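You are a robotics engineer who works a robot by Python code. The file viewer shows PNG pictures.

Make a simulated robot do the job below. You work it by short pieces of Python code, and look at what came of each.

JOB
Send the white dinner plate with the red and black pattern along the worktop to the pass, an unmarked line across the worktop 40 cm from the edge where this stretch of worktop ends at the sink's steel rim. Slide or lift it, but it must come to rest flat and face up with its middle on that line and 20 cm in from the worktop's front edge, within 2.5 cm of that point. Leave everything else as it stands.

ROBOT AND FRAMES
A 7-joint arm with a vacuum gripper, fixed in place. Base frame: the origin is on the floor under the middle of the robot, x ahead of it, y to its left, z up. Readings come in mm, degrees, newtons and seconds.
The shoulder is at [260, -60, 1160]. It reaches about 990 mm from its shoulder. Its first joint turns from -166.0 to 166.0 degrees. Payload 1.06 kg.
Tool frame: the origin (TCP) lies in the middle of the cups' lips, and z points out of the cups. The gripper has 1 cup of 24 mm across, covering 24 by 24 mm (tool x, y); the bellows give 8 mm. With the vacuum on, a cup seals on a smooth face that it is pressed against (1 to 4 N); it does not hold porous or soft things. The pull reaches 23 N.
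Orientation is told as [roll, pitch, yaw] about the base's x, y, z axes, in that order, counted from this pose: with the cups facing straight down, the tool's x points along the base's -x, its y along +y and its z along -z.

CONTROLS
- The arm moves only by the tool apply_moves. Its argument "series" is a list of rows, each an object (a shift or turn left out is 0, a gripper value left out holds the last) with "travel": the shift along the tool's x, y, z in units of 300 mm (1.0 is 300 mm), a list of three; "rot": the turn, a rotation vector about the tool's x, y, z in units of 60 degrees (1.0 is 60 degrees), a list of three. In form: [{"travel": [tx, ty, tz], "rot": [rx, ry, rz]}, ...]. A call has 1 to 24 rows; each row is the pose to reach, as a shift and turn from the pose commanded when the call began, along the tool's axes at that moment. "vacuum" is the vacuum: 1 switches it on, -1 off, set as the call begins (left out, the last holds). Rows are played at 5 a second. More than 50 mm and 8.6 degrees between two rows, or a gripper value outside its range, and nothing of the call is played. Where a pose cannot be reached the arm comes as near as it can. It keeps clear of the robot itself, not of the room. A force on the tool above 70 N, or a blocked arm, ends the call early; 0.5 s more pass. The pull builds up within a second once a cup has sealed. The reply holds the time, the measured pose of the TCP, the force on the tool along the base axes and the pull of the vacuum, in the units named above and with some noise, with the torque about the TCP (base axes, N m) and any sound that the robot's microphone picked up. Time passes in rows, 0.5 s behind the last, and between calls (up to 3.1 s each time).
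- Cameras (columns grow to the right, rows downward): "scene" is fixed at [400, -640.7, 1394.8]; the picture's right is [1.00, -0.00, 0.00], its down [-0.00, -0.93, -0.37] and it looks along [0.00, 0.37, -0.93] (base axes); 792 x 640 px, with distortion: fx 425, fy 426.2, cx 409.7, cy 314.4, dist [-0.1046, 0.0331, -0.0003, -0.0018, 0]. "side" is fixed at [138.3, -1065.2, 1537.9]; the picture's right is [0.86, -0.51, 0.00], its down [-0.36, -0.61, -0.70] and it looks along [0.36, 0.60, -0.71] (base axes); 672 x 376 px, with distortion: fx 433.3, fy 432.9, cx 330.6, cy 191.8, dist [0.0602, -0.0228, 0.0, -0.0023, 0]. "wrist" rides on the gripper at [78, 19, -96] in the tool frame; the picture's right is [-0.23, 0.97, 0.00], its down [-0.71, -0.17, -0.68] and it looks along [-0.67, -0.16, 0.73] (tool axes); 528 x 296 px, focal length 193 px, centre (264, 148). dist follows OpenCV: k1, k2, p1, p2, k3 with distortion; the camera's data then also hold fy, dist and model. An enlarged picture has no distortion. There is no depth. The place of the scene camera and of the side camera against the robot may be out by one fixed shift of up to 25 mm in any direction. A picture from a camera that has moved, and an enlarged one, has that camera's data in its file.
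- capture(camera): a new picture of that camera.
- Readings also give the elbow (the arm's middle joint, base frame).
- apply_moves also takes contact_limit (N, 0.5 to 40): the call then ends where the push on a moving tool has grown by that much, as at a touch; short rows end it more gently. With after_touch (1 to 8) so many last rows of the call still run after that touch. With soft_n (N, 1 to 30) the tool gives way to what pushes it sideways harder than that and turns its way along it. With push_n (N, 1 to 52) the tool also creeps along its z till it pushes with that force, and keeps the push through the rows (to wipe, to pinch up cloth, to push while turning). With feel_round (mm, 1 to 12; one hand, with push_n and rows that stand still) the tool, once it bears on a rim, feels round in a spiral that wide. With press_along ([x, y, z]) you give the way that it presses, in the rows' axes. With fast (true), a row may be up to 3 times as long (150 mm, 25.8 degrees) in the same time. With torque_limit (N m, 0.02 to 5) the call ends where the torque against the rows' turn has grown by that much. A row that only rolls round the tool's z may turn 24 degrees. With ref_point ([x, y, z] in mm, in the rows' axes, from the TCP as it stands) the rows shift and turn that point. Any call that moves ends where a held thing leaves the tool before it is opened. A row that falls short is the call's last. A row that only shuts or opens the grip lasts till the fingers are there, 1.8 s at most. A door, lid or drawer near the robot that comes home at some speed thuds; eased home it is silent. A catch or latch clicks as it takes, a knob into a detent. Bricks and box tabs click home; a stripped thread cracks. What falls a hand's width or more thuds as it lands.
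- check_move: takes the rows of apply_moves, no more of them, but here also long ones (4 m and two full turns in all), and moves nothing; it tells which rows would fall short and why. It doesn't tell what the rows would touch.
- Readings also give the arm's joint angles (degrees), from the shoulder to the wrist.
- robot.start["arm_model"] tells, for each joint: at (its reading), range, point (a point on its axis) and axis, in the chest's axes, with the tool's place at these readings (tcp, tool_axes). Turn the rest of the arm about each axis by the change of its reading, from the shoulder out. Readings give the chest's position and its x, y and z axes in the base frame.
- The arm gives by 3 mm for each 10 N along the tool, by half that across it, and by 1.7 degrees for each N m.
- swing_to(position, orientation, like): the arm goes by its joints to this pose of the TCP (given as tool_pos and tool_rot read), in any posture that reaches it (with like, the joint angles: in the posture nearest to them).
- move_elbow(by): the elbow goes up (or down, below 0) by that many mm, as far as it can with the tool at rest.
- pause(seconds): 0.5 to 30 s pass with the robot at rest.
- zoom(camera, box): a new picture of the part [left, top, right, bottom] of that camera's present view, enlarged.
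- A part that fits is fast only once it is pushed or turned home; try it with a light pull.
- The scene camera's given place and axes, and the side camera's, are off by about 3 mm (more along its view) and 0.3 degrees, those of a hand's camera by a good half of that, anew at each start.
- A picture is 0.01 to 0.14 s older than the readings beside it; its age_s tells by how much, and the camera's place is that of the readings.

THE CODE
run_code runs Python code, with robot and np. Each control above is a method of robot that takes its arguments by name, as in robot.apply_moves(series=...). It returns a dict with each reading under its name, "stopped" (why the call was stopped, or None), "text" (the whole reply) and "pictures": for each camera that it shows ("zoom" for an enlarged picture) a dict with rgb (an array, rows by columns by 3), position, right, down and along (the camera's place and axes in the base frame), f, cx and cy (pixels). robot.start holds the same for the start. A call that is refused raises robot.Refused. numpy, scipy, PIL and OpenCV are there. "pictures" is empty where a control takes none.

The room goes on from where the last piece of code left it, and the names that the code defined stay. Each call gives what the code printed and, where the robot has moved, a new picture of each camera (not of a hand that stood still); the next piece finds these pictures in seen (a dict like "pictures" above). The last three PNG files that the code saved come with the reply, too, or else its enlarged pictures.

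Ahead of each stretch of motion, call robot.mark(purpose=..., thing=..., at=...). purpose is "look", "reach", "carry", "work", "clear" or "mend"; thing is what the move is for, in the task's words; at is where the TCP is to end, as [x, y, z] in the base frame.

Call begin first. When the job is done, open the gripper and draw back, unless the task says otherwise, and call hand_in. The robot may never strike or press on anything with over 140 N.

Request:
begin()

```text
The code runs in /workdir/runs/start0.
time: 0.0
tool_pos: [312.0, -484.6, 1058.1]
tool_rot: [0.1, 0.0, 0.0]
force: [-0.3, 1.3, 0.2]
wrist_torque: [0.01, 0.03, 0.0]
pull: 0.0
joint angles: [74.6, 20.0, 0.8, 125.1, -0.5, 34.9, -73.5]
elbow: [305.6, -228.7, 1535.7]
chest position: [261.3, -0.2, 1158.6]
chest axes: [[1.0, 0.0002, -0.0008], [-0.0002, 1.0, 0.001], [0.0008, -0.001, 1.0]]
at 0 s; pictures: scene, wrist, side
```

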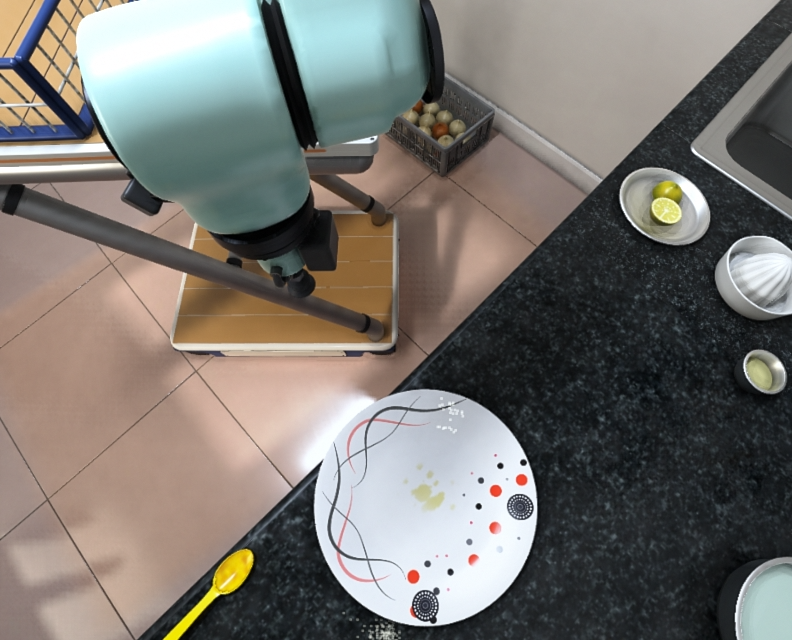

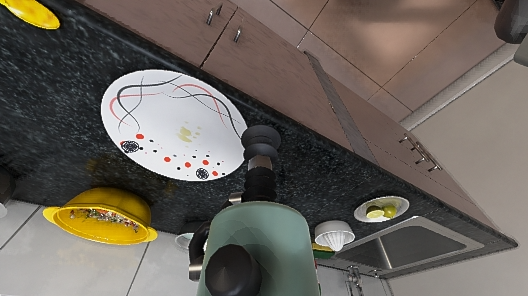

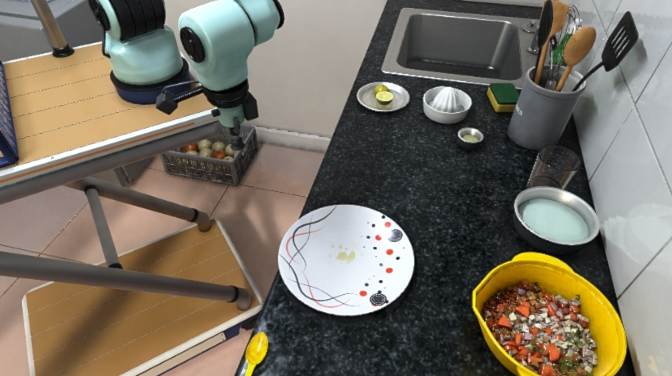

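```python
import json
from PIL import Image
s=robot.start
print(s.keys())
for k,v in s.items():
    if k not in('pictures','text'): print(k,v)
for c,p in s['pictures'].items():
    print(c,{k:(v if k!='rgb' else v.shape) for k,v in p.items()})
    Image.fromarray(p['rgb']).save(f'{c}0.png')
```

```text
dict_keys(['stopped', 'text', 'time', 'tool_pos', 'tool_rot', 'force', 'wrist_torque', 'pull', 'joint angles', 'elbow', 'chest position', 'chest axes', 'pictures', 'arm_model'])
stopped None
time 0.0
tool_pos [312.0, -484.6, 1058.1]
tool_rot [0.1, 0.0, 0.0]
force [-0.3, 1.3, 0.2]
wrist_torque [0.01, 0.03, 0.0]
pull 0.0
joint angles [74.6, 20.0, 0.8, 125.1, -0.5, 34.9, -73.5]
elbow [305.6, -228.7, 1535.7]
chest position [261.3, -0.2, 1158.6]
chest axes [[1.0, 0.0002, -0.0008], [-0.0002, 1.0, 0.001], [0.0008, -0.001, 1.0]]
arm_model {'at': [74.65, 19.98, 0.79, 125.14, -0.47, 34.88, -73.53], 'range': [[-164.0, 164.0], [-84.0, 118.0], [-147.0, 147.0], [2.0, 147.0], [-164.0, 164.0], [-115.0, 115.0], [-172.0, 172.0]], 'point': [[-0.8, -59.0, -149.4], [-0.9, -58.9, 0.6], [10.2, -99.6, 117.2], [46.5, -230.4, 375.8], [74.5, -326.0, 302.3], [49.8, -482.2, 97.9], [49.9, -482.3, 27.9]], 'axis': [[0.0008, -0.001, -1.0], [0.9643, 0.2648, 0.0005], [0.0897, -0.3286, 0.9402], [0.9608, 0.2772, 0.0052], [0.1629, -0.5491, -0.8197], [0.9589, 0.2837, 0.0005], [0.0008, -0.001, -1.0]], 'slides': [False, False, False, False, False, False, False], 'tcp': [50.0, -482.4, -100.1], 'tool_axes': [[-1.0, -0.0002, -0.0008], [-0.0002, 1.0, -0.001], [0.0008, -0.001, -1.0]]}
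scene {'position': array([ 400. , -640.7, 1394.8]), 'right': array([ 1.    , -0.0029,  0.    ]), 'down': array([-0.0027, -0.9279, -0.3728]), 'along': array([ 0.0011,  0.3728, -0.9279]), 'f': 425.0, 'cx': 409.7, 'cy': 314.4, 'fy': 426.2, 'dist': array([-0.1046,  0.0331, -0.0003, -0.0018,  0.    ]), 'model': 'radial', 'age_s': 0.09, 'rgb': (640, 792, 3)}
wrist {'position': array([ 233.6, -465.8, 1152.3]), 'right': array([ 2.363e-01,  9.716e-01, -3.000e-04]), 'down': array([ 0.7093, -0.1723,  0.6835]), 'along': array([ 0.6641, -0.1617, -0.7299]), 'f': 193.0, 'cx': 264.0, 'cy': 148.0, 'age_s': 0.035, 'rgb': (296, 528, 3)}
side {'position': array([  138.3, -1065.2,  1537.9]), 'right': array([ 0.8596, -0.511 ,  0.    ]), 'down': array([-0.3636, -0.6116, -0.7027]), 'along': array([ 0.3591,  0.604 , -0.7115]), 'f': 433.3, 'cx': 330.6, 'cy': 191.8, 'fy': 432.9, 'dist': array([ 0.0602, -0.0228,  0.    , -0.0023,  0.    ]), 'model': 'radial', 'age_s': 0.099, 'rgb': (376, 672, 3)}
at 0 s; pictures: scene0.png, wrist0.png, side0.png
```

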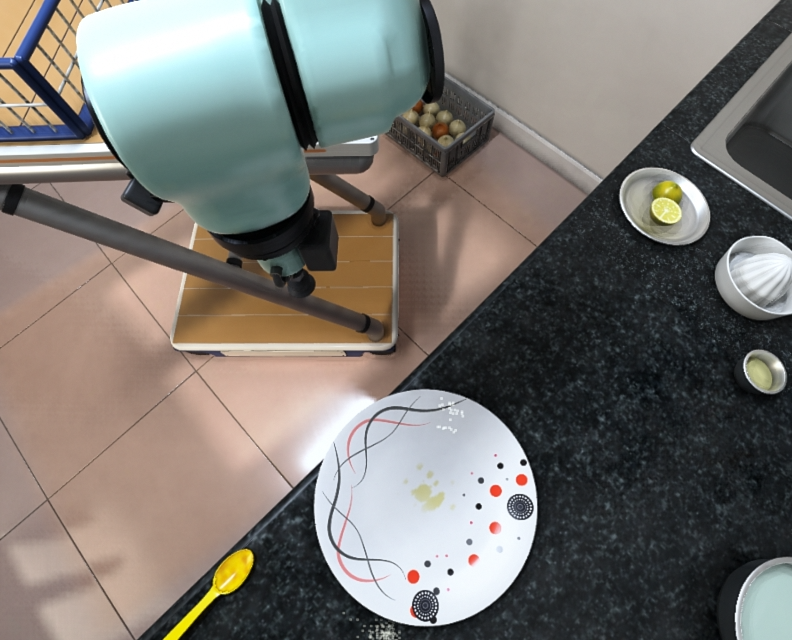

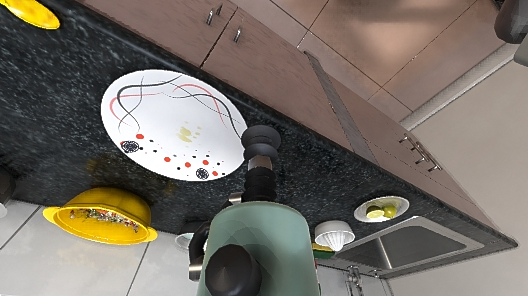

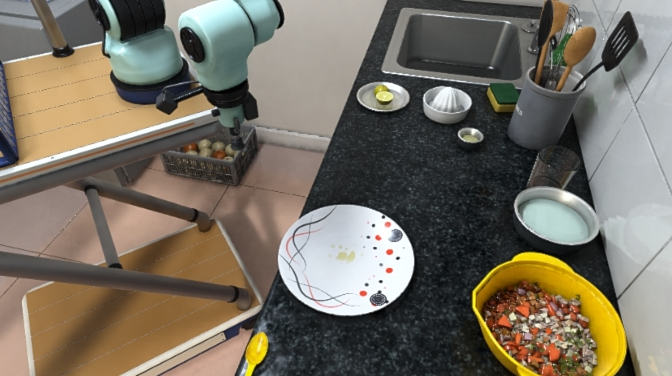

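```python
Z={}
def zoom(cam,box,name):
    r=robot.zoom(camera=cam,box=box)
    p=r['pictures']['zoom']
    Z[name]=p
    Image.fromarray(p['rgb']).save(name+'.png')
    print(name,{k:(v if k!='rgb' else v.shape) for k,v in p.items()})
    return p
zoom('scene',[295,375,555,635],'sc_plate')
zoom('side',[265,185,430,330],'si_plate')
zoom('wrist',[90,55,270,195],'wr_plate')
```

```text
sc_plate {'position': array([ 400. , -640.7, 1394.8]), 'right': array([ 1.    , -0.0029,  0.    ]), 'down': array([-0.0027, -0.9279, -0.3728]), 'along': array([ 0.0011,  0.3728, -0.9279]), 'f': 966.5, 'cx': 356.5, 'cy': -137.8, 'age_s': 0.09, 'rgb': (639, 792, 3)}
si_plate {'position': array([  138.3, -1065.2,  1537.9]), 'right': array([ 0.8596, -0.511 ,  0.    ]), 'down': array([-0.3636, -0.6116, -0.7027]), 'along': array([ 0.3591,  0.604 , -0.7115]), 'f': 1133.8, 'cx': 291.7, 'cy': 17.7, 'age_s': 0.099, 'rgb': (378, 672, 3)}
wr_plate {'position': array([ 233.6, -465.8, 1152.3]), 'right': array([ 2.363e-01,  9.716e-01, -3.000e-04]), 'down': array([ 0.7093, -0.1723,  0.6835]), 'along': array([ 0.6641, -0.1617, -0.7299]), 'f': 408.1, 'cx': 441.6, 'cy': 196.6, 'age_s': 0.035, 'rgb': (296, 528, 3)}
at 0 s; pictures: sc_plate.png, si_plate.png, wr_plate.png
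```

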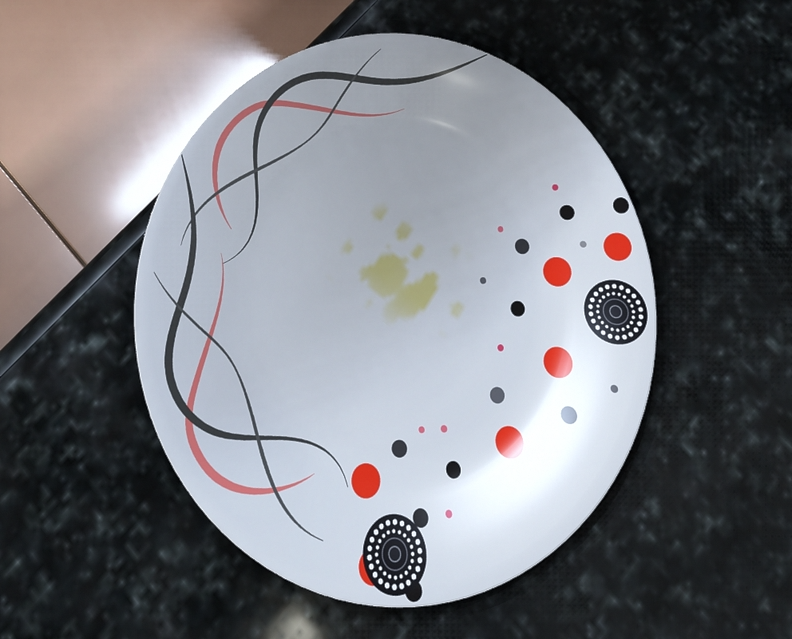

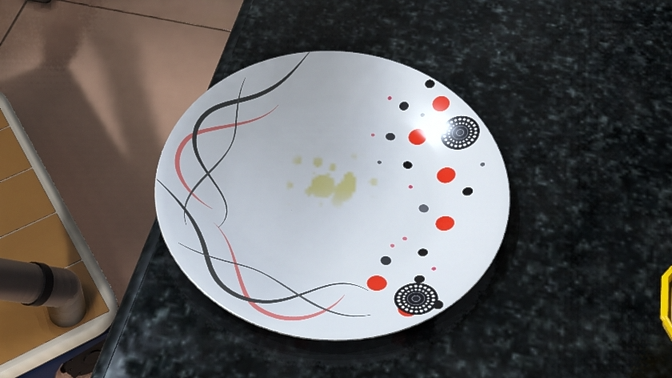

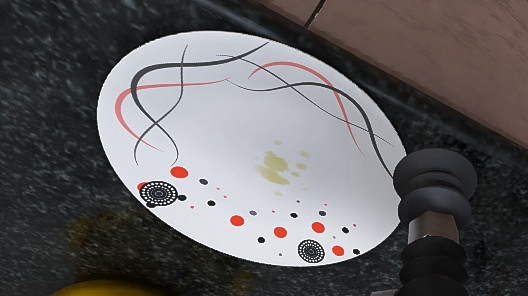

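```python
zoom('scene',[632,20,792,240],'sc_sink')
zoom('side',[350,0,550,112],'si_sink')
zoom('wrist',[320,180,528,296],'wr_sink')
```

```text
sc_sink {'position': array([ 400. , -640.7, 1394.8]), 'right': array([ 1.    , -0.0029,  0.    ]), 'down': array([-0.0027, -0.9279, -0.3728]), 'along': array([ 0.0011,  0.3728, -0.9279]), 'f': 1111.3, 'cx': -376.7, 'cy': 838.8, 'age_s': 0.09, 'rgb': (639, 792, 3)}
si_sink {'position': array([  138.3, -1065.2,  1537.9]), 'right': array([ 0.8596, -0.511 ,  0.    ]), 'down': array([-0.3636, -0.6116, -0.7027]), 'along': array([ 0.3591,  0.604 , -0.7115]), 'f': 1472.4, 'cx': -65.6, 'cy': 645.3, 'age_s': 0.099, 'rgb': (378, 672, 3)}
wr_sink {'position': array([ 233.6, -465.8, 1152.3]), 'right': array([ 2.363e-01,  9.716e-01, -3.000e-04]), 'down': array([ 0.7093, -0.1723,  0.6835]), 'along': array([ 0.6641, -0.1617, -0.7299]), 'f': 490.0, 'cx': -142.2, 'cy': -79.7, 'age_s': 0.035, 'rgb': (296, 528, 3)}
at 0 s; pictures: sc_sink.png, si_sink.png, wr_sink.png
```

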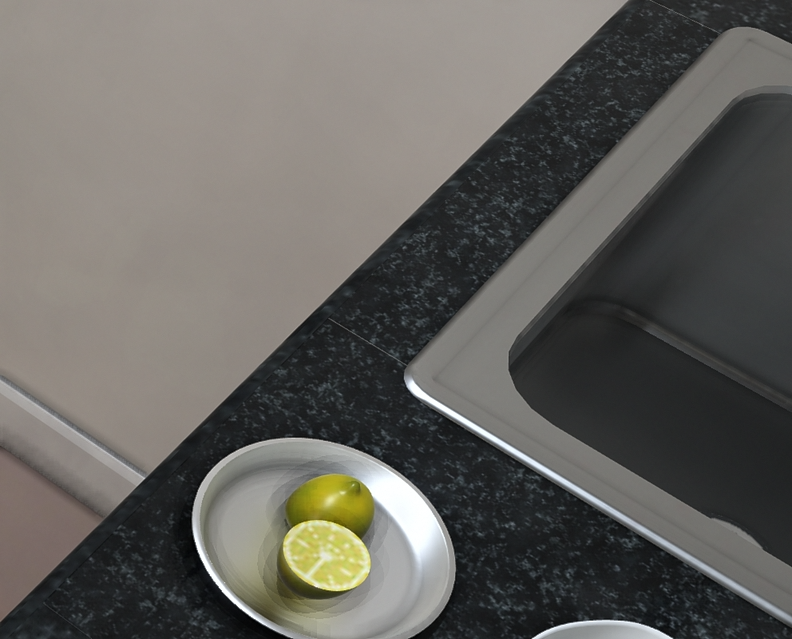

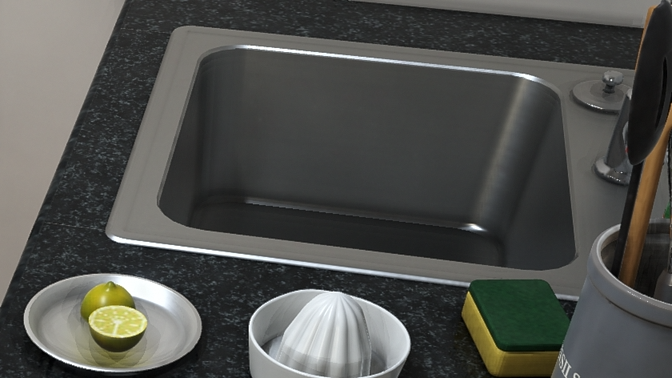

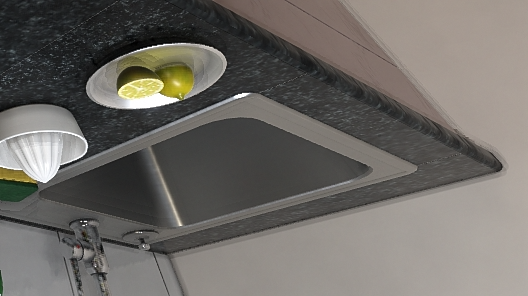

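```python
import cv2
from scipy.optimize import least_squares
def ray(p,uv):
    u,v=uv
    fy=p.get('fy',p['f'])
    if 'dist' in p and p['dist'] is not None:
        K=np.array([[p['f'],0,p['cx']],[0,fy,p['cy']],[0,0,1.]])
        x,y=cv2.undistortPointsIter(np.array([[[u,v]]],float),K,np.array(p['dist'],float),None,None,(3,50,1e-9))[0,0]
    else:
        x=(u-p['cx'])/p['f'];y=(v-p['cy'])/fy
    d=x*np.array(p['right'])+y*np.array(p['down'])+np.array(p['along'])
    return np.array(p['position'],float),d/np.linalg.norm(d)
def proj(p,X):
    X=np.atleast_2d(X)-p['position']
    x=X@p['right']/(X@p['along']);y=X@p['down']/(X@p['along'])
    if 'dist' in p:
        k1,k2,p1,p2,k3=p['dist'];r2=x*x+y*y;f=1+k1*r2+k2*r2*r2+k3*r2**3
        x,y=x*f+2*p1*x*y+p2*(r2+2*x*x),y*f+p1*(r2+2*y*y)+2*p2*x*y
    return np.c_[x*p['f']+p['cx'],y*p.get('fy',p['f'])+p['cy']]
def tri(rays):
    A=np.zeros((3,3));b=np.zeros(3)
    for o,d in rays:
        M=np.eye(3)-np.outer(d,d);A+=M;b+=M@o
    X=np.linalg.solve(A,b)
    return X,[float(np.linalg.norm(np.cross(X-o,d))) for o,d in rays]
def onz(p,uv,z):
    o,d=ray(p,uv);return o+d*(z-o[2])/d[2]
def blob(p,uv,r=14):
    im=p['rgb'].astype(float);u,v=int(round(uv[0])),int(round(uv[1]))
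    g=im[v-r:v+r+1,u-r:u+r+1,1]
    c=g[r-1:r+2,r-1:r+2].mean();bg=np.percentile(g,85)
    m=(g<(c+bg)/2).astype(np.uint8)
    n,l=cv2.connectedComponents(m)
    k=l[r,r]
    if k==0: return np.array(uv,float)
    ys,xs=np.nonzero(l==k)
    return np.array([xs.mean()+u-r,ys.mean()+v-r])
pts={
'redA':((366,481),(377,283),(179,172)),
'redB':((509,441),(445,223),(237,220)),
'redC':((557,362),(446,175),(280,232)),
'redD':((557,271),(416,137),(319,231)),
'redE':((617,246),(440,103),(338,251)),
'blk1':((517,308),(407,165),(294,215)),
'blk2':((453,469),(423,252),(211,203)),
'gry1':((399,448),(386,260),(203,182)),
'gry2':((521,246),(390,136),(322,213)),
'blk3':((567,212),(404,106),(344,229)),
'blk4':((620,205),(430,84),(356,252)),
'gry3':((483,280),(379,162),(297,201)),
}
obs={}
for k,(a,b,c) in pts.items():
    a=blob(Z['sc_plate'],a,22);b=blob(Z['si_plate'],b,13);c=blob(Z['wr_plate'],c,11)
    obs[k]=(a,b,c)
    R=[ray(Z['sc_plate'],a),ray(Z['si_plate'],b),ray(Z['wr_plate'],c)]
    X,e=tri(R[:2]);X2,e2=tri([R[0],R[2]]);X3,e3=tri(R[1:])
    print(k,X.round(1),np.round(e[0],1),'| sc+wr',X2.round(1),np.round(e2[0],1),'| si+wr',X3.round(1),np.round(e3[0],1))
for k,(a,b,c) in {'corner':((405,377),(106,234),(246,93)),'farcorner':((733,29),(177,27),(417,169)),'lime':((325,556),(118,321),(140,88)),'limetip':((356,488),(110,286),(181,97))}.items():
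    R=[ray(Z['sc_sink'],a),ray(Z['si_sink'],b),ray(Z['wr_sink'],c)]
    X,e=tri(R[:2]);X2,e2=tri([R[0],R[2]]);X3,e3=tri(R[1:])
    print(k,X.round(1),np.round(e[0],1),'| sc+wr',X2.round(1),np.round(e2[0],1),'| si+wr',X3.round(1),np.round(e3[0],1))
```

```text
redA [ 401.6 -740.1  862.2] 2.7 | sc+wr [ 401.9 -739.8  878.7] 2.4 | si+wr [ 398.  -744.   875.2] 3.6
redB [ 469.9 -723.6  861.7] 1.8 | sc+wr [ 466.8 -723.6  880.6] 3.0 | si+wr [ 464.4 -728.9  876.3] 3.1
redC [ 496.1 -690.4  862.4] 2.6 | sc+wr [ 493.1 -692.2  879.4] 3.1 | si+wr [ 489.3 -695.8  876.7] 3.0
redD [ 499.1 -649.3  860.1] 3.2 | sc+wr [ 496.2 -652.8  878.7] 3.2 | si+wr [ 491.3 -656.1  876.4] 3.6
redE [ 528.8 -638.   871.2] 2.6 | sc+wr [ 524.7 -641.9  887.9] 3.5 | si+wr [ 520.2 -645.   886.2] 2.5
blk1 [ 478.5 -666.6  859.5] 2.7 | sc+wr [ 476.1 -669.1  877.1] 3.1 | si+wr [ 472.  -672.6  874.4] 3.2
blk2 [ 443.1 -735.8  861.9] 2.7 | sc+wr [ 442.  -736.   878.1] 2.7 | si+wr [ 438.2 -739.9  875.1] 3.3
gry1 [ 417.8 -727.4  860.3] 2.6 | sc+wr [ 417.5 -727.5  877.1] 2.5 | si+wr [ 413.7 -731.6  873.6] 3.5
gry2 [ 482.7 -637.6  859.4] 2.5 | sc+wr [ 480.  -641.2  877.3] 3.2 | si+wr [ 475.8 -644.6  874.9] 3.0
blk3 [ 506.  -621.4  865. ] 2.7 | sc+wr [ 502.5 -625.9  882.5] 3.5 | si+wr [ 497.8 -629.   880.8] 2.7
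blk4 [ 532.  -618.3  873. ] 2.7 | sc+wr [ 527.8 -623.1  890.2] 3.6 | si+wr [ 522.9 -626.2  888.7] 2.6
gry3 [ 461.9 -653.6  859. ] 2.5 | sc+wr [ 459.8 -656.5  877.4] 3.0 | si+wr [ 455.9 -660.1  874.4] 3.4
corner [ 896.1 -104.1  846.2] 3.8 | sc+wr [ 870.9 -142.7  874.2] 8.1 | si+wr [ 850.6 -157.9  880.8] 2.9
farcorner [1227.6  226.4  848.1] 3.8 | sc+wr [1187.1  174.2  874.8] 7.8 | si+wr [1169.9  158.6  877.7] 3.6
lime [ 791.8 -261.8  875.4] 2.7 | sc+wr [ 774.8 -285.6  898.2] 5.5 | si+wr [ 763.  -293.6  900.9] 0.5
limetip [ 819.7 -214.2  874.5] 4.3 | sc+wr [ 801.4 -241.8  900.1] 4.9 | si+wr [ 784.3 -252.5  904.4] 0.4
at 0 s; pictures: none, as the robot has not moved
```

```python
zoom('scene',[240,220,360,317],'sc_cup')
zoom('side',[180,90,292,160],'si_cup')
tcp=np.array(s['tool_pos'])
print(proj(Z['sc_cup'],tcp),proj(Z['si_cup'],tcp),proj(s['pictures']['wrist'],tcp))
zoom('wrist',[210,110,320,215],'wr_cup')
print(proj(Z['wr_cup'],tcp))
```

```text
sc_cup {'position': array([ 400. , -640.7, 1394.8]), 'right': array([ 1.    , -0.0029,  0.    ]), 'down': array([-0.0027, -0.9279, -0.3728]), 'along': array([ 0.0011,  0.3728, -0.9279]), 'f': 2732.8, 'cx': 1111.7, 'cy': 619.4, 'age_s': 0.09, 'rgb': (639, 792, 3)}
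si_cup {'position': array([  138.3, -1065.2,  1537.9]), 'right': array([ 0.8596, -0.511 ,  0.    ]), 'down': array([-0.3636, -0.6116, -0.7027]), 'along': array([ 0.3591,  0.604 , -0.7115]), 'f': 2339.8, 'cx': 842.2, 'cy': 548.0, 'age_s': 0.099, 'rgb': (378, 672, 3)}
[[459.31221569 478.63138861]] [[385.13541466 296.48708534]] [[264.44891338 139.37179448]]
wr_cup {'position': array([ 233.6, -465.8, 1152.3]), 'right': array([ 2.363e-01,  9.716e-01, -3.000e-04]), 'down': array([ 0.7093, -0.1723,  0.6835]), 'along': array([ 0.6641, -0.1617, -0.7299]), 'f': 544.2, 'cx': 261.2, 'cy': 107.1, 'age_s': 0.035, 'rgb': (296, 528, 3)}
[[262.46579617  82.77114277]]
at 0 s; pictures: sc_cup.png, si_cup.png, wr_cup.png
```

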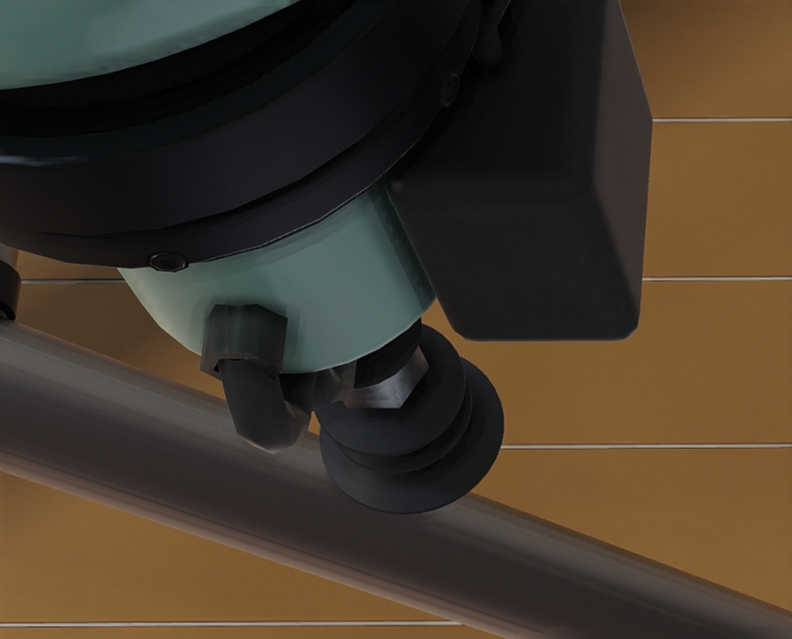

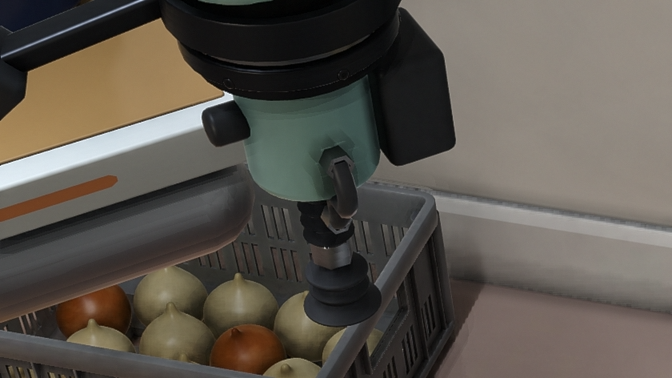

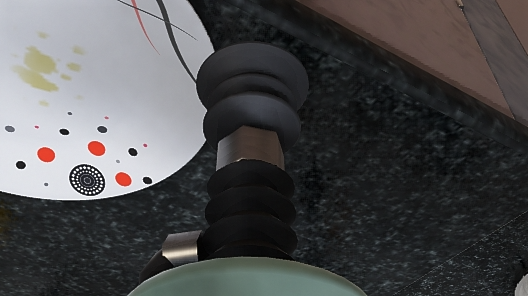

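```python
from scipy.spatial.transform import Rotation as Rot
def adj(p,dp,dr):
    q=dict(p);R=Rot.from_rotvec(np.radians(dr)).as_matrix()
    a=np.array(p['along'],float);r=np.array(p['right'],float);d=np.array(p['down'],float)
    q['position']=np.array(p['position'])+dp
    q['right']=R@r;q['down']=R@d;q['along']=R@a
    return q
OBS=[] # (name,cam,pic,uv,sigma px)
for k,(a,b,c) in obs.items():
    OBS+=[(k,'scene',Z['sc_plate'],a,1.0),(k,'side',Z['si_plate'],b,1.0),(k,'wrist',Z['wr_plate'],c,1.0)]
for k,(a,b,c) in {'corner':((405,377),(106,234),(246,93)),'farcorner':((733,29),(177,27),(417,169)),'lime':((325,556),(118,321),(140,88)),'limetip':((356,488),(110,286),(181,97))}.items():
    sg=4 if 'corner' in k else 2
    OBS+=[(k,'scene',Z['sc_sink'],np.array(a),sg),(k,'side',Z['si_sink'],np.array(b),sg),(k,'wrist',Z['wr_sink'],np.array(c),sg)]
KNOWN=[(tcp,'scene',Z['sc_cup'],np.array([412,431]),5),(tcp,'side',Z['si_cup'],np.array([342.5,301]),3),(tcp,'wrist',Z['wr_cup'],np.array([252,78]),3)]
def toolR(rot):
    return Rot.from_euler('xyz',rot,degrees=True).as_matrix()@np.diag([-1,1,-1.])
def camfix(x,cam,p):
    if cam=='scene': return adj(p,x[0:3]+x[3:6],x[6:9])
    if cam=='side': return adj(p,x[0:3]+x[9:12],x[12:15])
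    B=np.c_[p['right'],p['down'],p['along']]
    return adj(p,B@x[15:18],B@x[18:21])
def bundle(OBS,KNOWN,verbose=True):
    names=sorted({o[0] for o in OBS})
    X0=[tri([ray(o[2],o[3]) for o in OBS if o[0]==n])[0] for n in names]
    def res(x):
        r=[x[0:3]/14,x[3:6]/2.5,x[6:9]/.25,x[9:12]/2.5,x[12:15]/.25,x[15:18]/1.5,x[18:21]/.17]
        P=x[21:].reshape(-1,3)
        cache={}
        for n,c,p,uv,sg in OBS:
            if id(p) not in cache: cache[id(p)]=camfix(x,c,p)
            r.append((proj(cache[id(p)],P[names.index(n)])[0]-uv)/sg)
        for X,c,p,uv,sg in KNOWN:
            r.append((proj(camfix(x,c,p),X)[0]-uv)/sg)
        return np.concatenate(r)
    sol=least_squares(res,np.r_[np.zeros(21),np.ravel(X0)])
    x=sol.x;C=np.linalg.inv(sol.jac.T@sol.jac);sd=np.sqrt(np.diag(C))
    P=dict(zip(names,x[21:].reshape(-1,3)))
    if verbose:
        print('cost',sol.cost,len(sol.fun));print(x[:21].reshape(-1,3).round(2))
        for i,n in enumerate(names): print(n,P[n].round(1),sd[21+3*i:24+3*i].round(1))
    return x[:21],P
cal,P=bundle(OBS,KNOWN)
```

```text
cost 8.985766091608657 123
[[ 7.98 -8.58  2.47]
 [-0.12  0.42 -0.28]
 [-0.1   0.18 -0.18]
 [ 0.38 -0.69  0.36]
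 [ 0.04 -0.15 -0.18]
 [ 1.92  0.92  1.08]
 [-0.05  0.17 -0.08]]
blk1 [ 486.3 -676.9  866. ] [1.5 1.5 2. ]
blk2 [ 450.9 -745.6  867.8] [1.4 1.8 2. ]
blk3 [ 513.6 -632.2  871.7] [1.7 1.3 2. ]
blk4 [ 539.5 -629.2  879.6] [1.8 1.3 2. ]
corner [ 892.3 -132.8  863.2] [9.2 8.5 7.6]
farcorner [1221.2  195.3  861.2] [19.2 18.4 10.6]
gry1 [ 425.7 -737.1  866.3] [1.2 1.8 1.9]
gry2 [ 490.4 -648.1  866.1] [1.5 1.3 2. ]
gry3 [ 469.7 -664.   865.8] [1.4 1.4 2. ]
lime [ 793.7 -280.9  887.2] [5.  3.5 3.9]
limetip [ 820.2 -236.   888.8] [5.5 4.1 4.1]
redA [ 409.6 -749.8  868.2] [1.2 1.8 1.9]
redB [ 477.1 -733.5  868.5] [1.5 1.8 2. ]
redC [ 503.7 -700.6  868.6] [1.6 1.6 2. ]
redD [ 506.8 -660.   867.3] [1.6 1.4 2.1]
redE [ 536.2 -648.6  877.5] [1.8 1.4 2. ]
at 0 s; pictures: none, as the robot has not moved
```

```python
def rim_pts(p,c_uv,n=180,rmin=.8,rmax=1.2,X0=None,R0=130):
    g=p['rgb'].astype(np.float32)[:,:,2]
    out=[]
    for a in np.linspace(0,2*np.pi,n,endpoint=False):
        rr=np.linspace(R0-9,R0+9,181)
        X=np.c_[X0[0]+rr*np.cos(a),X0[1]+rr*np.sin(a),np.full_like(rr,X0[2])]
        uv=proj(p,X).astype(np.float32)
        if uv.min()<1 or uv[:,0].max()>g.shape[1]-2 or uv[:,1].max()>g.shape[0]-2: continue
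        v=cv2.remap(g,uv[None,:,0],uv[None,:,1],cv2.INTER_LINEAR)[0]
        if v[-15:].max()>90 or v.max()<130: continue
        hi=np.nonzero(v>110)[0][-1]
        th=(v[max(hi-25,0):hi+1].max()+v[-15:].mean())/2
        i=np.nonzero(v>th)[0][-1]
        out.append(uv[i]+(uv[i+1]-uv[i])*(v[i]-th)/(v[i]-v[i+1]))
    return np.array(out)
cs=camfix(cal,'scene',Z['sc_plate']);ci=camfix(cal,'side',Z['si_plate']);cw=camfix(cal,'wrist',Z['wr_plate'])
for z in (880,884,888):
    E=np.array([onz(cs,u,z) for u in [(135,320),(657,310),(392,33),(400,607),(200,130),(590,130),(590,520),(200,510)]])
    f=least_squares(lambda q:np.hypot(E[:,0]-q[0],E[:,1]-q[1])-q[2],[430,-670,130]);print(z,f.x.round(1))
X0=np.array([f.x[0],f.x[1],886]);R0=f.x[2]
rp=[(c,rim_pts(c,None,X0=X0,R0=R0)) for c in (cs,ci,cw)]
def fitrim(rp,q0):
    def res(q):
        r=[]
        for c,U in rp:
            E=np.array([onz(c,u,q[2]) for u in U]);r.append(np.hypot(E[:,0]-q[0],E[:,1]-q[1])-q[3])
        return np.concatenate(r)
    f=least_squares(res,q0,loss='soft_l1',f_scale=.5);return f.x,np.std(f.fun)
print([len(u) for c,u in rp]);print(fitrim(rp,[*X0,R0]));print(fitrim(rp[:2],[*X0,R0]))
def top(p,z,x0,x1,y0,y1,sc=1):
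    xs=np.arange(x0,x1,1/sc);ys=np.arange(y1,y0,-1/sc)
    XX,YY=np.meshgrid(xs,ys);uv=proj(p,np.c_[XX.ravel(),YY.ravel(),np.full(XX.size,z)]).astype(np.float32)
    return cv2.remap(p['rgb'],uv[:,0].reshape(XX.shape),uv[:,1].reshape(XX.shape),cv2.INTER_CUBIC)
S0=camfix(cal,'scene',s['pictures']['scene']);I0=camfix(cal,'side',s['pictures']['side'])
gam=lambda im:(255*(im/255.)**.6).astype(np.uint8)
Image.fromarray(gam(top(S0,860,100,1300,-1000,100))).save('top_s.png')
Image.fromarray(gam(top(I0,860,100,1300,-1000,100))).save('top_i.png')
```

```text
880 [ 425.4 -668.9  127.3]
884 [ 425.3 -668.7  126.3]
888 [ 425.2 -668.6  125.3]
[155, 164, 171]
(array([ 424.42036657, -668.26768857,  880.52119209,  126.96956922]), np.float64(1.0388246440429403))
(array([ 424.47538716, -668.29821355,  880.59123561,  126.91711181]), np.float64(0.3972693029773446))
at 0 s; pictures: top_s.png, top_i.png
```

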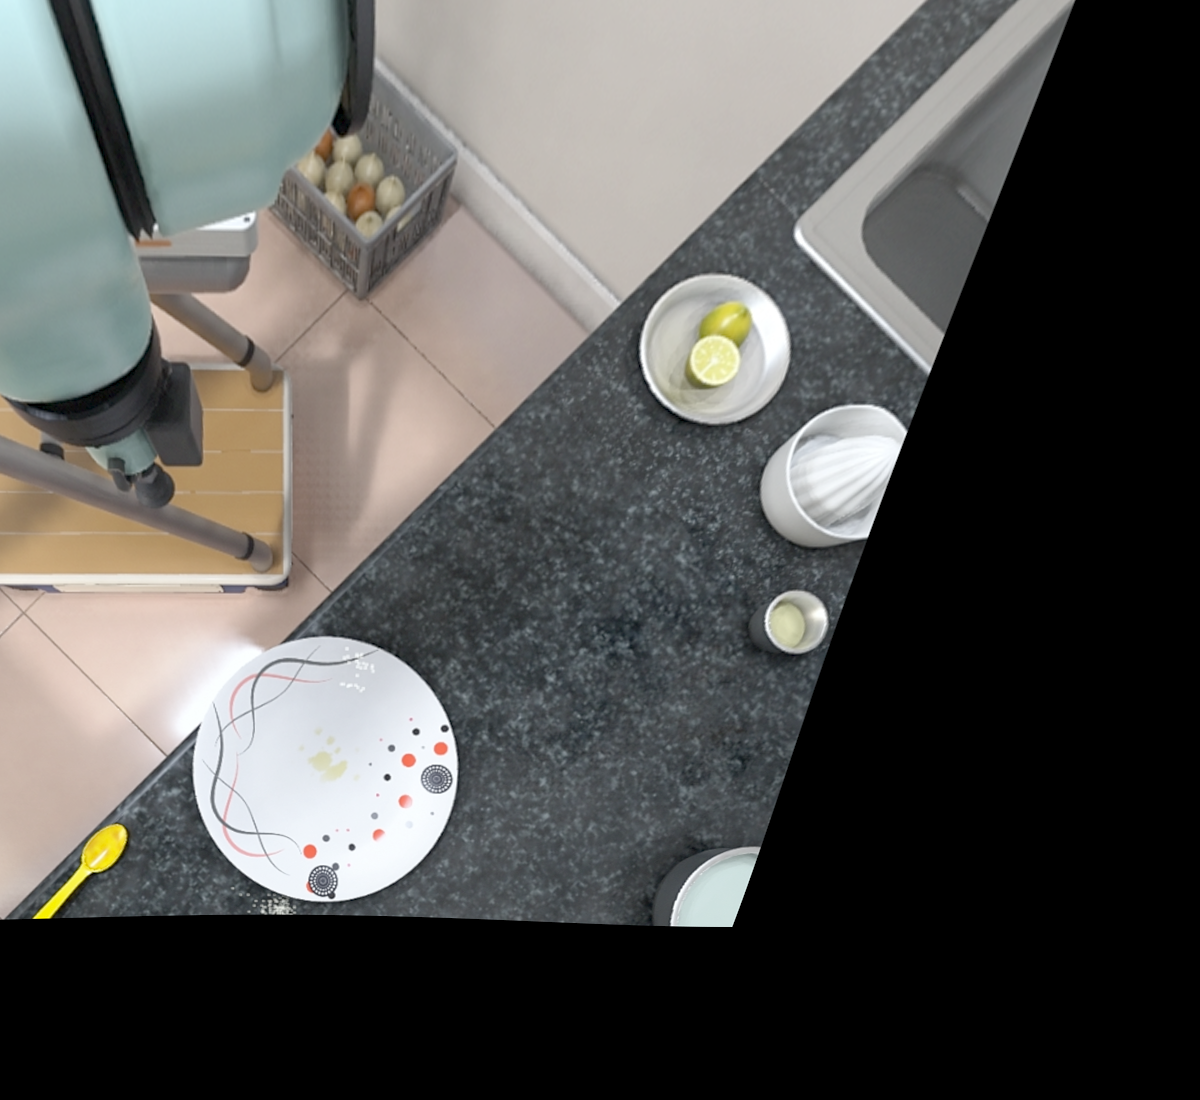

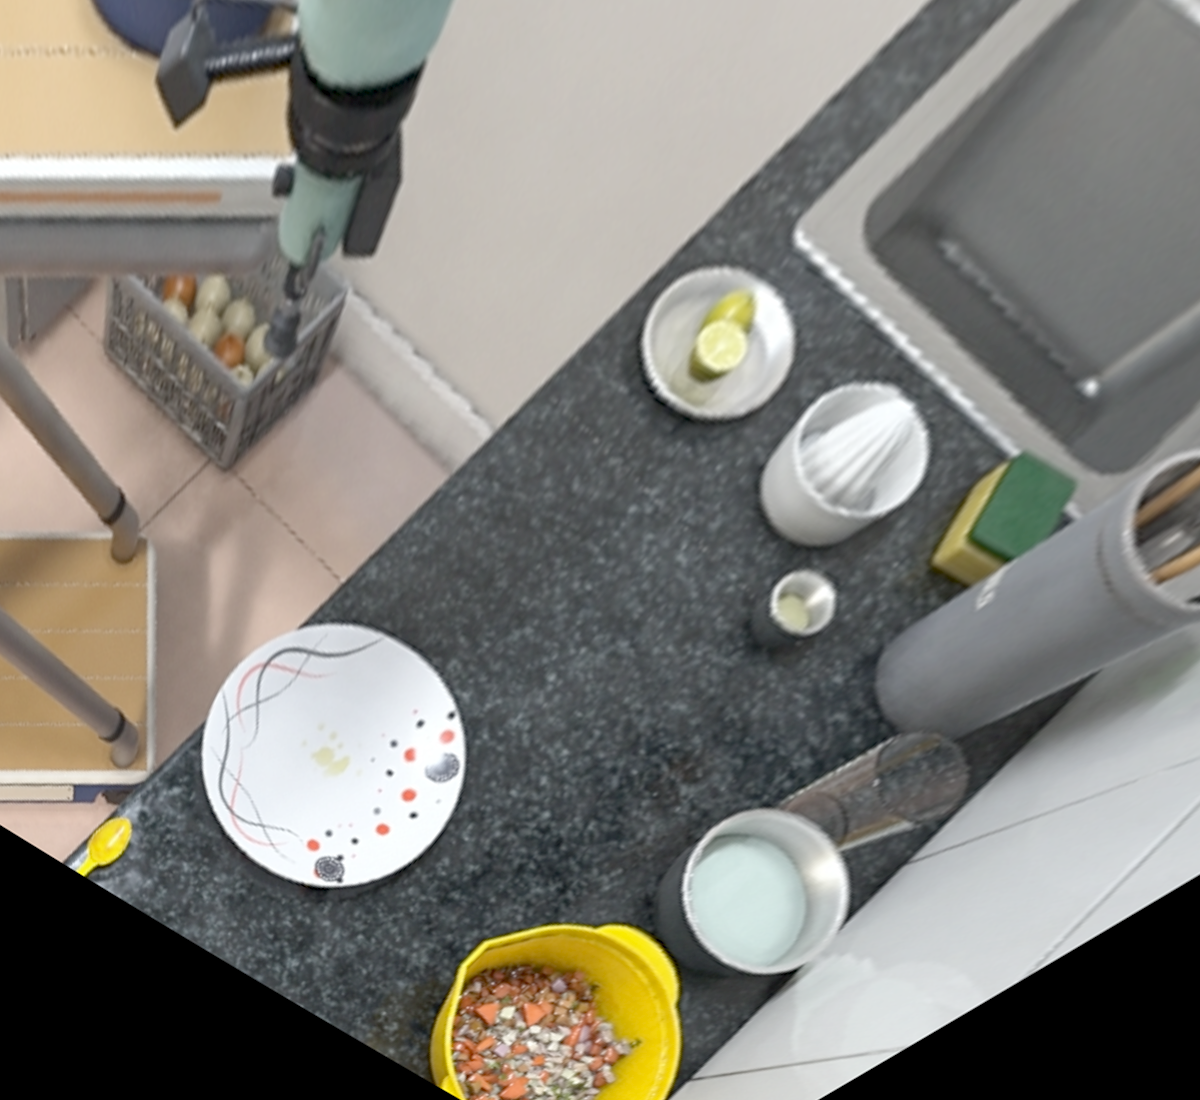

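```python
def edge(p,A,B,z,w=15,n=40,mode='rise',ch=None):
    # scan across A-B (2D), from right side of A->B to left; returns crossing points
    g=p['rgb'].astype(np.float32).mean(2)
    A=np.array(A,float);B=np.array(B,float);t=(B-A)/np.linalg.norm(B-A);nn=np.array([-t[1],t[0]])
    out=[]
    for f in np.linspace(0,1,n):
        ss=np.linspace(-w,w,int(w*20)+1);XY=A+f*(B-A)+ss[:,None]*nn
        uv=proj(p,np.c_[XY,np.full(len(ss),z)]).astype(np.float32)
        if uv.min()<1 or uv[:,0].max()>g.shape[1]-2 or uv[:,1].max()>g.shape[0]-2: continue
        v=cv2.remap(g,uv[None,:,0],uv[None,:,1],cv2.INTER_LINEAR)[0]
        lo=np.median(v[:40]);hi=np.median(v[-40:])
        if hi-lo<35: continue
        th=(lo+hi)/2
        i=np.nonzero(v<th)[0][-1] if mode=='last' else np.nonzero(v>th)[0][0]
        out.append(XY[i])
    return np.array(out)
def line(Pn):
    c=Pn.mean(0);u=np.linalg.svd(Pn-c)[2][0]
    if u[0]<0:u=-u
    r=(Pn-c)@np.array([-u[1],u[0]])
    return c,u,r.std(),len(Pn)
for zt in (856,860,864):
    print('z',zt)
    for nm,p in (('scene',S0),('side',I0)):
        E=edge(p,(440,-480),(1000,75),zt,mode='last');c,u,sd,n=line(E)
        print(' front',nm,c.round(1),np.degrees(np.arctan2(u[1],u[0])).round(2),round(sd,2),n,'n.c',(c@np.array([.7071,-.7071])).round(1))
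    for nm,p,B in (('scene',camfix(cal,'scene',Z['sc_sink']),(1020,-265)),('side',camfix(cal,'side',Z['si_sink']),(1100,-345))):
        E=edge(p,(915,-160),B,zt,w=14);c,u,sd,n=line(E)
        print(' sink',nm,c.round(1),np.degrees(np.arctan2(u[1],u[0])).round(2),round(sd,2),n,'u.c',(c@np.array([.7071,.7071])).round(1))
c=camfix(cal,'scene',Z['sc_sink'])
for uv in [(328,318),(405,362)]:
    X=onz(c,uv,860);print('seam',X.round(1),X[:2]@np.array([.7071,.7071]))
zoom('scene',[400,230,560,390],'sc_edge');zoom('side',[225,250,305,376],'si_edge');zoom('wrist',[250,90,420,200],'wr_edge')
```

```text
z 856
 front scene [ 720.3 -202.8] 44.89 0.17 40 n.c 652.7
 front side [ 721.4 -203.9] 44.85 0.3 40 n.c 654.2
 sink scene [ 969.5 -210.5] -45.69 2.57 40 u.c 536.7
 sink side [1011.4 -248.6] -44.68 0.12 40 u.c 539.4
z 860
 front scene [ 720.8 -203.3] 44.88 0.16 40 n.c 653.5
 front side [ 722.3 -204.8] 44.85 0.29 40 n.c 655.5
 sink scene [ 966.4 -213.6] -45.04 0.31 40 u.c 532.3
 sink side [1005.9 -254.1] -44.76 0.13 40 u.c 531.6
z 864
 front scene [ 721.3 -203.8] 44.88 0.16 40 n.c 654.1
 front side [ 723.1 -205.7] 44.84 0.27 40 n.c 656.7
 sink scene [ 962.6 -217.4] -44.99 0.92 40 u.c 526.9
 sink side [1000.9 -259.1] -44.75 0.12 40 u.c 524.5
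seam [859.7 -79.3 860. ] 551.8028808461357
seam [ 899.  -116.2  860. ] 553.5035506824796
sc_edge {'position': array([ 400. , -640.7, 1394.8]), 'right': array([ 1.    , -0.0029,  0.    ]), 'down': array([-0.0027, -0.9279, -0.3728]), 'along': array([ 0.0011,  0.3728, -0.9279]), 'f': 1670.9, 'cx': 113.9, 'cy': 336.8, 'age_s': 0.09, 'rgb': (639, 792, 3)}
si_edge {'position': array([  138.3, -1065.2,  1537.9]), 'right': array([ 0.8596, -0.511 ,  0.    ]), 'down': array([-0.3636, -0.6116, -0.7027]), 'along': array([ 0.3591,  0.604 , -0.7115]), 'f': 1313.5, 'cx': 533.2, 'cy': -175.8, 'age_s': 0.099, 'rgb': (378, 672, 3)}
wr_edge {'position': array([ 233.6, -465.8, 1152.3]), 'right': array([ 2.363e-01,  9.716e-01, -3.000e-04]), 'down': array([ 0.7093, -0.1723,  0.6835]), 'along': array([ 0.6641, -0.1617, -0.7299]), 'f': 519.4, 'cx': 72.9, 'cy': 156.1, 'age_s': 0.035, 'rgb': (296, 528, 3)}
at 0 s; pictures: sc_edge.png, si_edge.png, wr_edge.png
```

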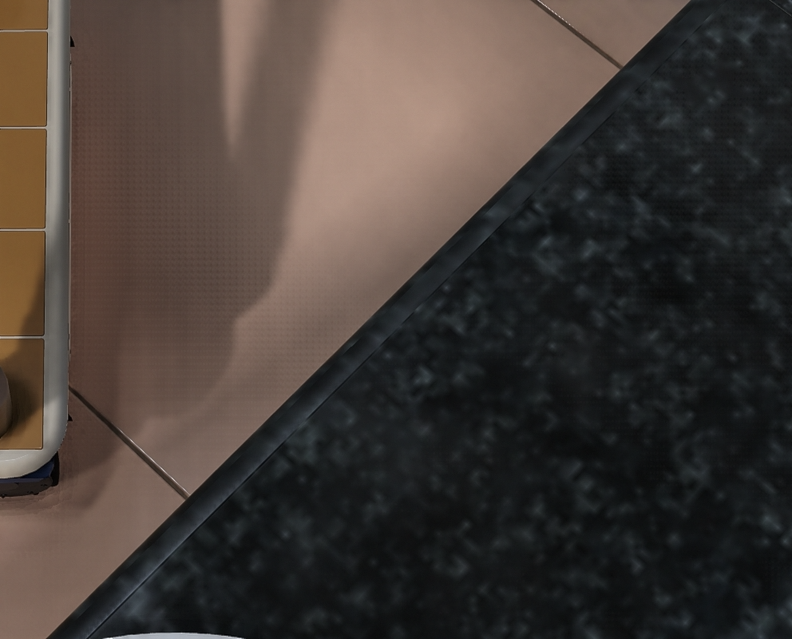

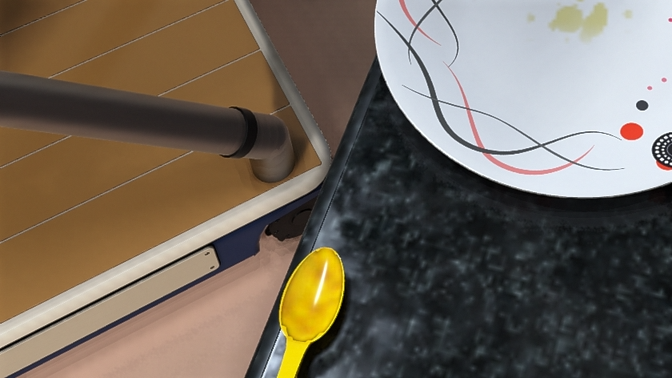

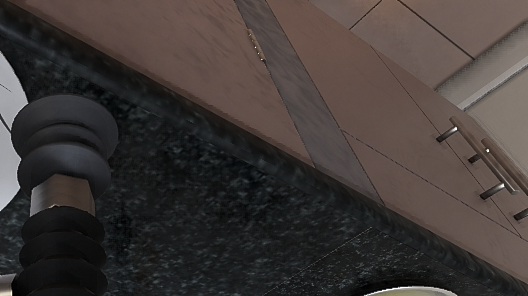

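```python
U=np.array([np.cos(np.radians(45)),np.sin(np.radians(45))]);N=np.array([U[1],-U[0]])
print('target',(132*U+852.5*N).round(1))
RT=toolR([0,0,0])
cmd=np.array(s['tool_pos'],float)
def rows(path,frm):
    return [{'travel':(RT.T@(np.array(p)-frm)/300).tolist(),'rot':[0,0,0]} for p in path]
def bez(C,n):
    C=np.array(C,float);from math import comb
    tt=np.linspace(0,1,400);m=len(C)-1
    B=sum(comb(m,i)*((1-tt)**(m-i)*tt**i)[:,None]*C[i] for i in range(m+1))
    L=np.r_[0,np.cumsum(np.linalg.norm(np.diff(B,axis=0),axis=1))]
    f=np.arange(1,n+1)/n;f=(1-np.cos(np.pi*f))/2
    return np.c_[[np.interp(f*L[-1],L,B[:,k]) for k in range(3)]].T
def show(r): print({k:r[k] for k in ('stopped','time','tool_pos','tool_rot','force','wrist_torque','pull','joint angles','elbow') if k in r})
goal=np.array([424.4,-668.3,888.])
path=bez([cmd,[400,-628,1000],[424.4,-668.3,950],goal],11)
print(np.linalg.norm(np.diff(np.r_[[cmd],path],axis=0),axis=1).round(0))
chk=robot.check_move(series=rows(list(path)+[[424.4,-668.3,862],[424.4,-668.3,890],[560,-590,890],[696,-509,890],[696,-509,862],[696,-509,1000]],cmd))
print(chk['text'])
```

```text
target [ 696.1 -509.5]
[ 6. 17. 27. 35. 40. 42. 40. 35. 27. 17.  6.]
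every row is in reach
at 0 s; pictures: scene, wrist, side
```

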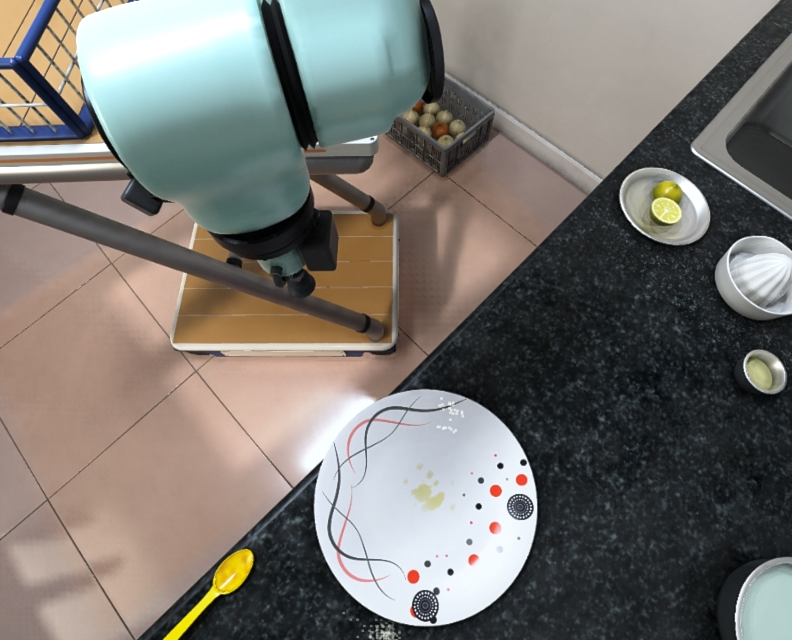

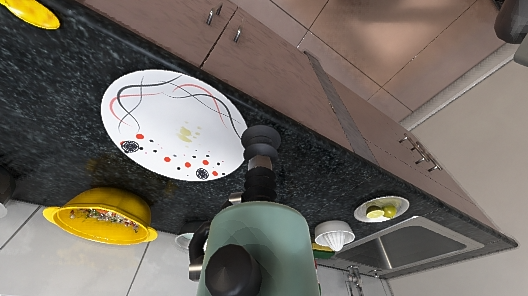

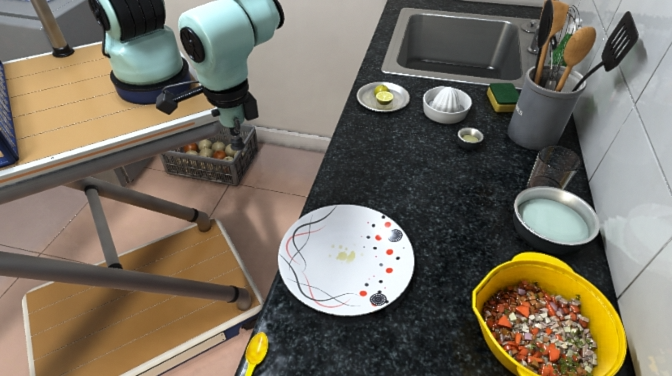

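```python
robot.mark(purpose='reach',thing='white dinner plate with the red and black pattern',at=[424.4,-668.3,864])
r1=robot.apply_moves(series=rows(path,cmd));cmd=goal.copy();show(r1)
```

```text
{'stopped': None, 'time': 3.5, 'tool_pos': [423.5, -665.3, 888.0], 'tool_rot': [0.1, 0.1, 0.0], 'force': [0.3, 1.0, -0.6], 'wrist_torque': [0.03, 0.02, -0.01], 'pull': 0.0, 'joint angles': [70.9, 56.4, 3.2, 86.6, -4.5, 37.3, -65.5], 'elbow': [379.4, -402.4, 1355.7]}
at 3 s; pictures: scene, wrist, side
```

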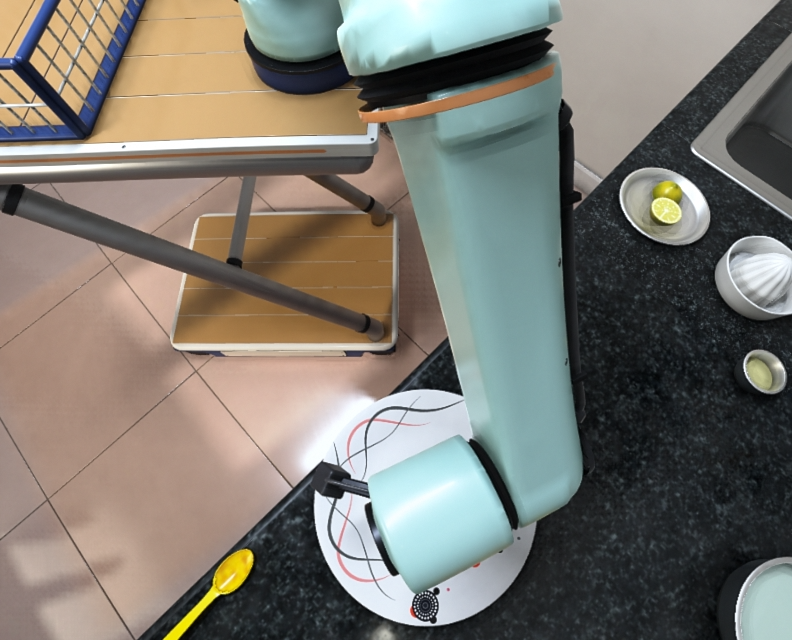

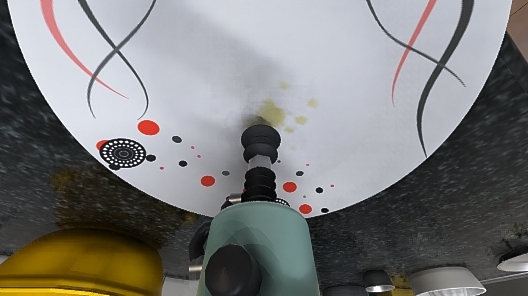

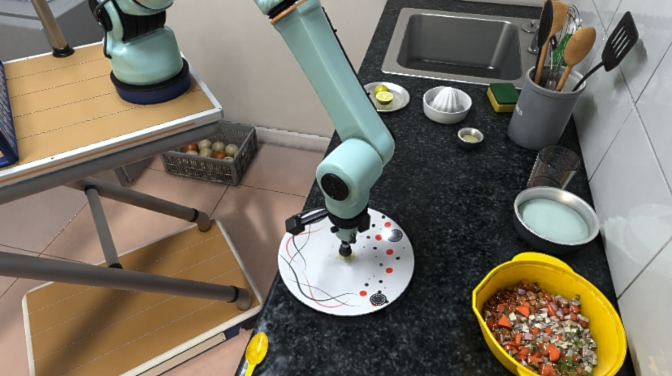

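```python
W1=seen['wrist'];tcp1=np.array(r1['tool_pos'])
zoom('side',[290,215,402,285],'si_cup1')
zoom('wrist',[80,80,350,230],'wr1')
w=camfix(cal,'wrist',Z['wr1'])
for k in ('redA','redB','redD','redE','blk2','gry1','gry2','blk3','blk4'): print(k,proj(w,P[k]).round(1))
print(proj(camfix(cal,'side',Z['si_cup1']),tcp1))
```

```text
si_cup1 {'position': array([  138.3, -1065.2,  1537.9]), 'right': array([ 0.8596, -0.511 ,  0.    ]), 'down': array([-0.3636, -0.6116, -0.7027]), 'along': array([ 0.3591,  0.604 , -0.7115]), 'f': 2342.5, 'cx': 252.5, 'cy': -125.7, 'age_s': 0.08, 'rgb': (378, 672, 3)}
wr1 {'position': array([ 344.8, -646.3,  984.3]), 'right': array([2.352e-01, 9.719e-01, 5.000e-04]), 'down': array([ 0.7098, -0.1722,  0.683 ]), 'along': array([ 0.6639, -0.1603, -0.7304]), 'f': 377.5, 'cx': 359.8, 'cy': 134.3, 'age_s': 0.049, 'rgb': (296, 528, 3)}
redA [[128.4  90.4]]
redB [[245.3 192.8]]
redD [[402.8 204.9]]
redE [[433.8 249.2]]
blk2 [[195.5 160.2]]
gry1 [[183.2 113. ]]
gry2 [[421.7 179.5]]
blk3 [[460.2 212.1]]
blk4 [[471.4 251.5]]
[[327.79266403 190.22413094]]
at 3 s; pictures: si_cup1.png, wr1.png
```

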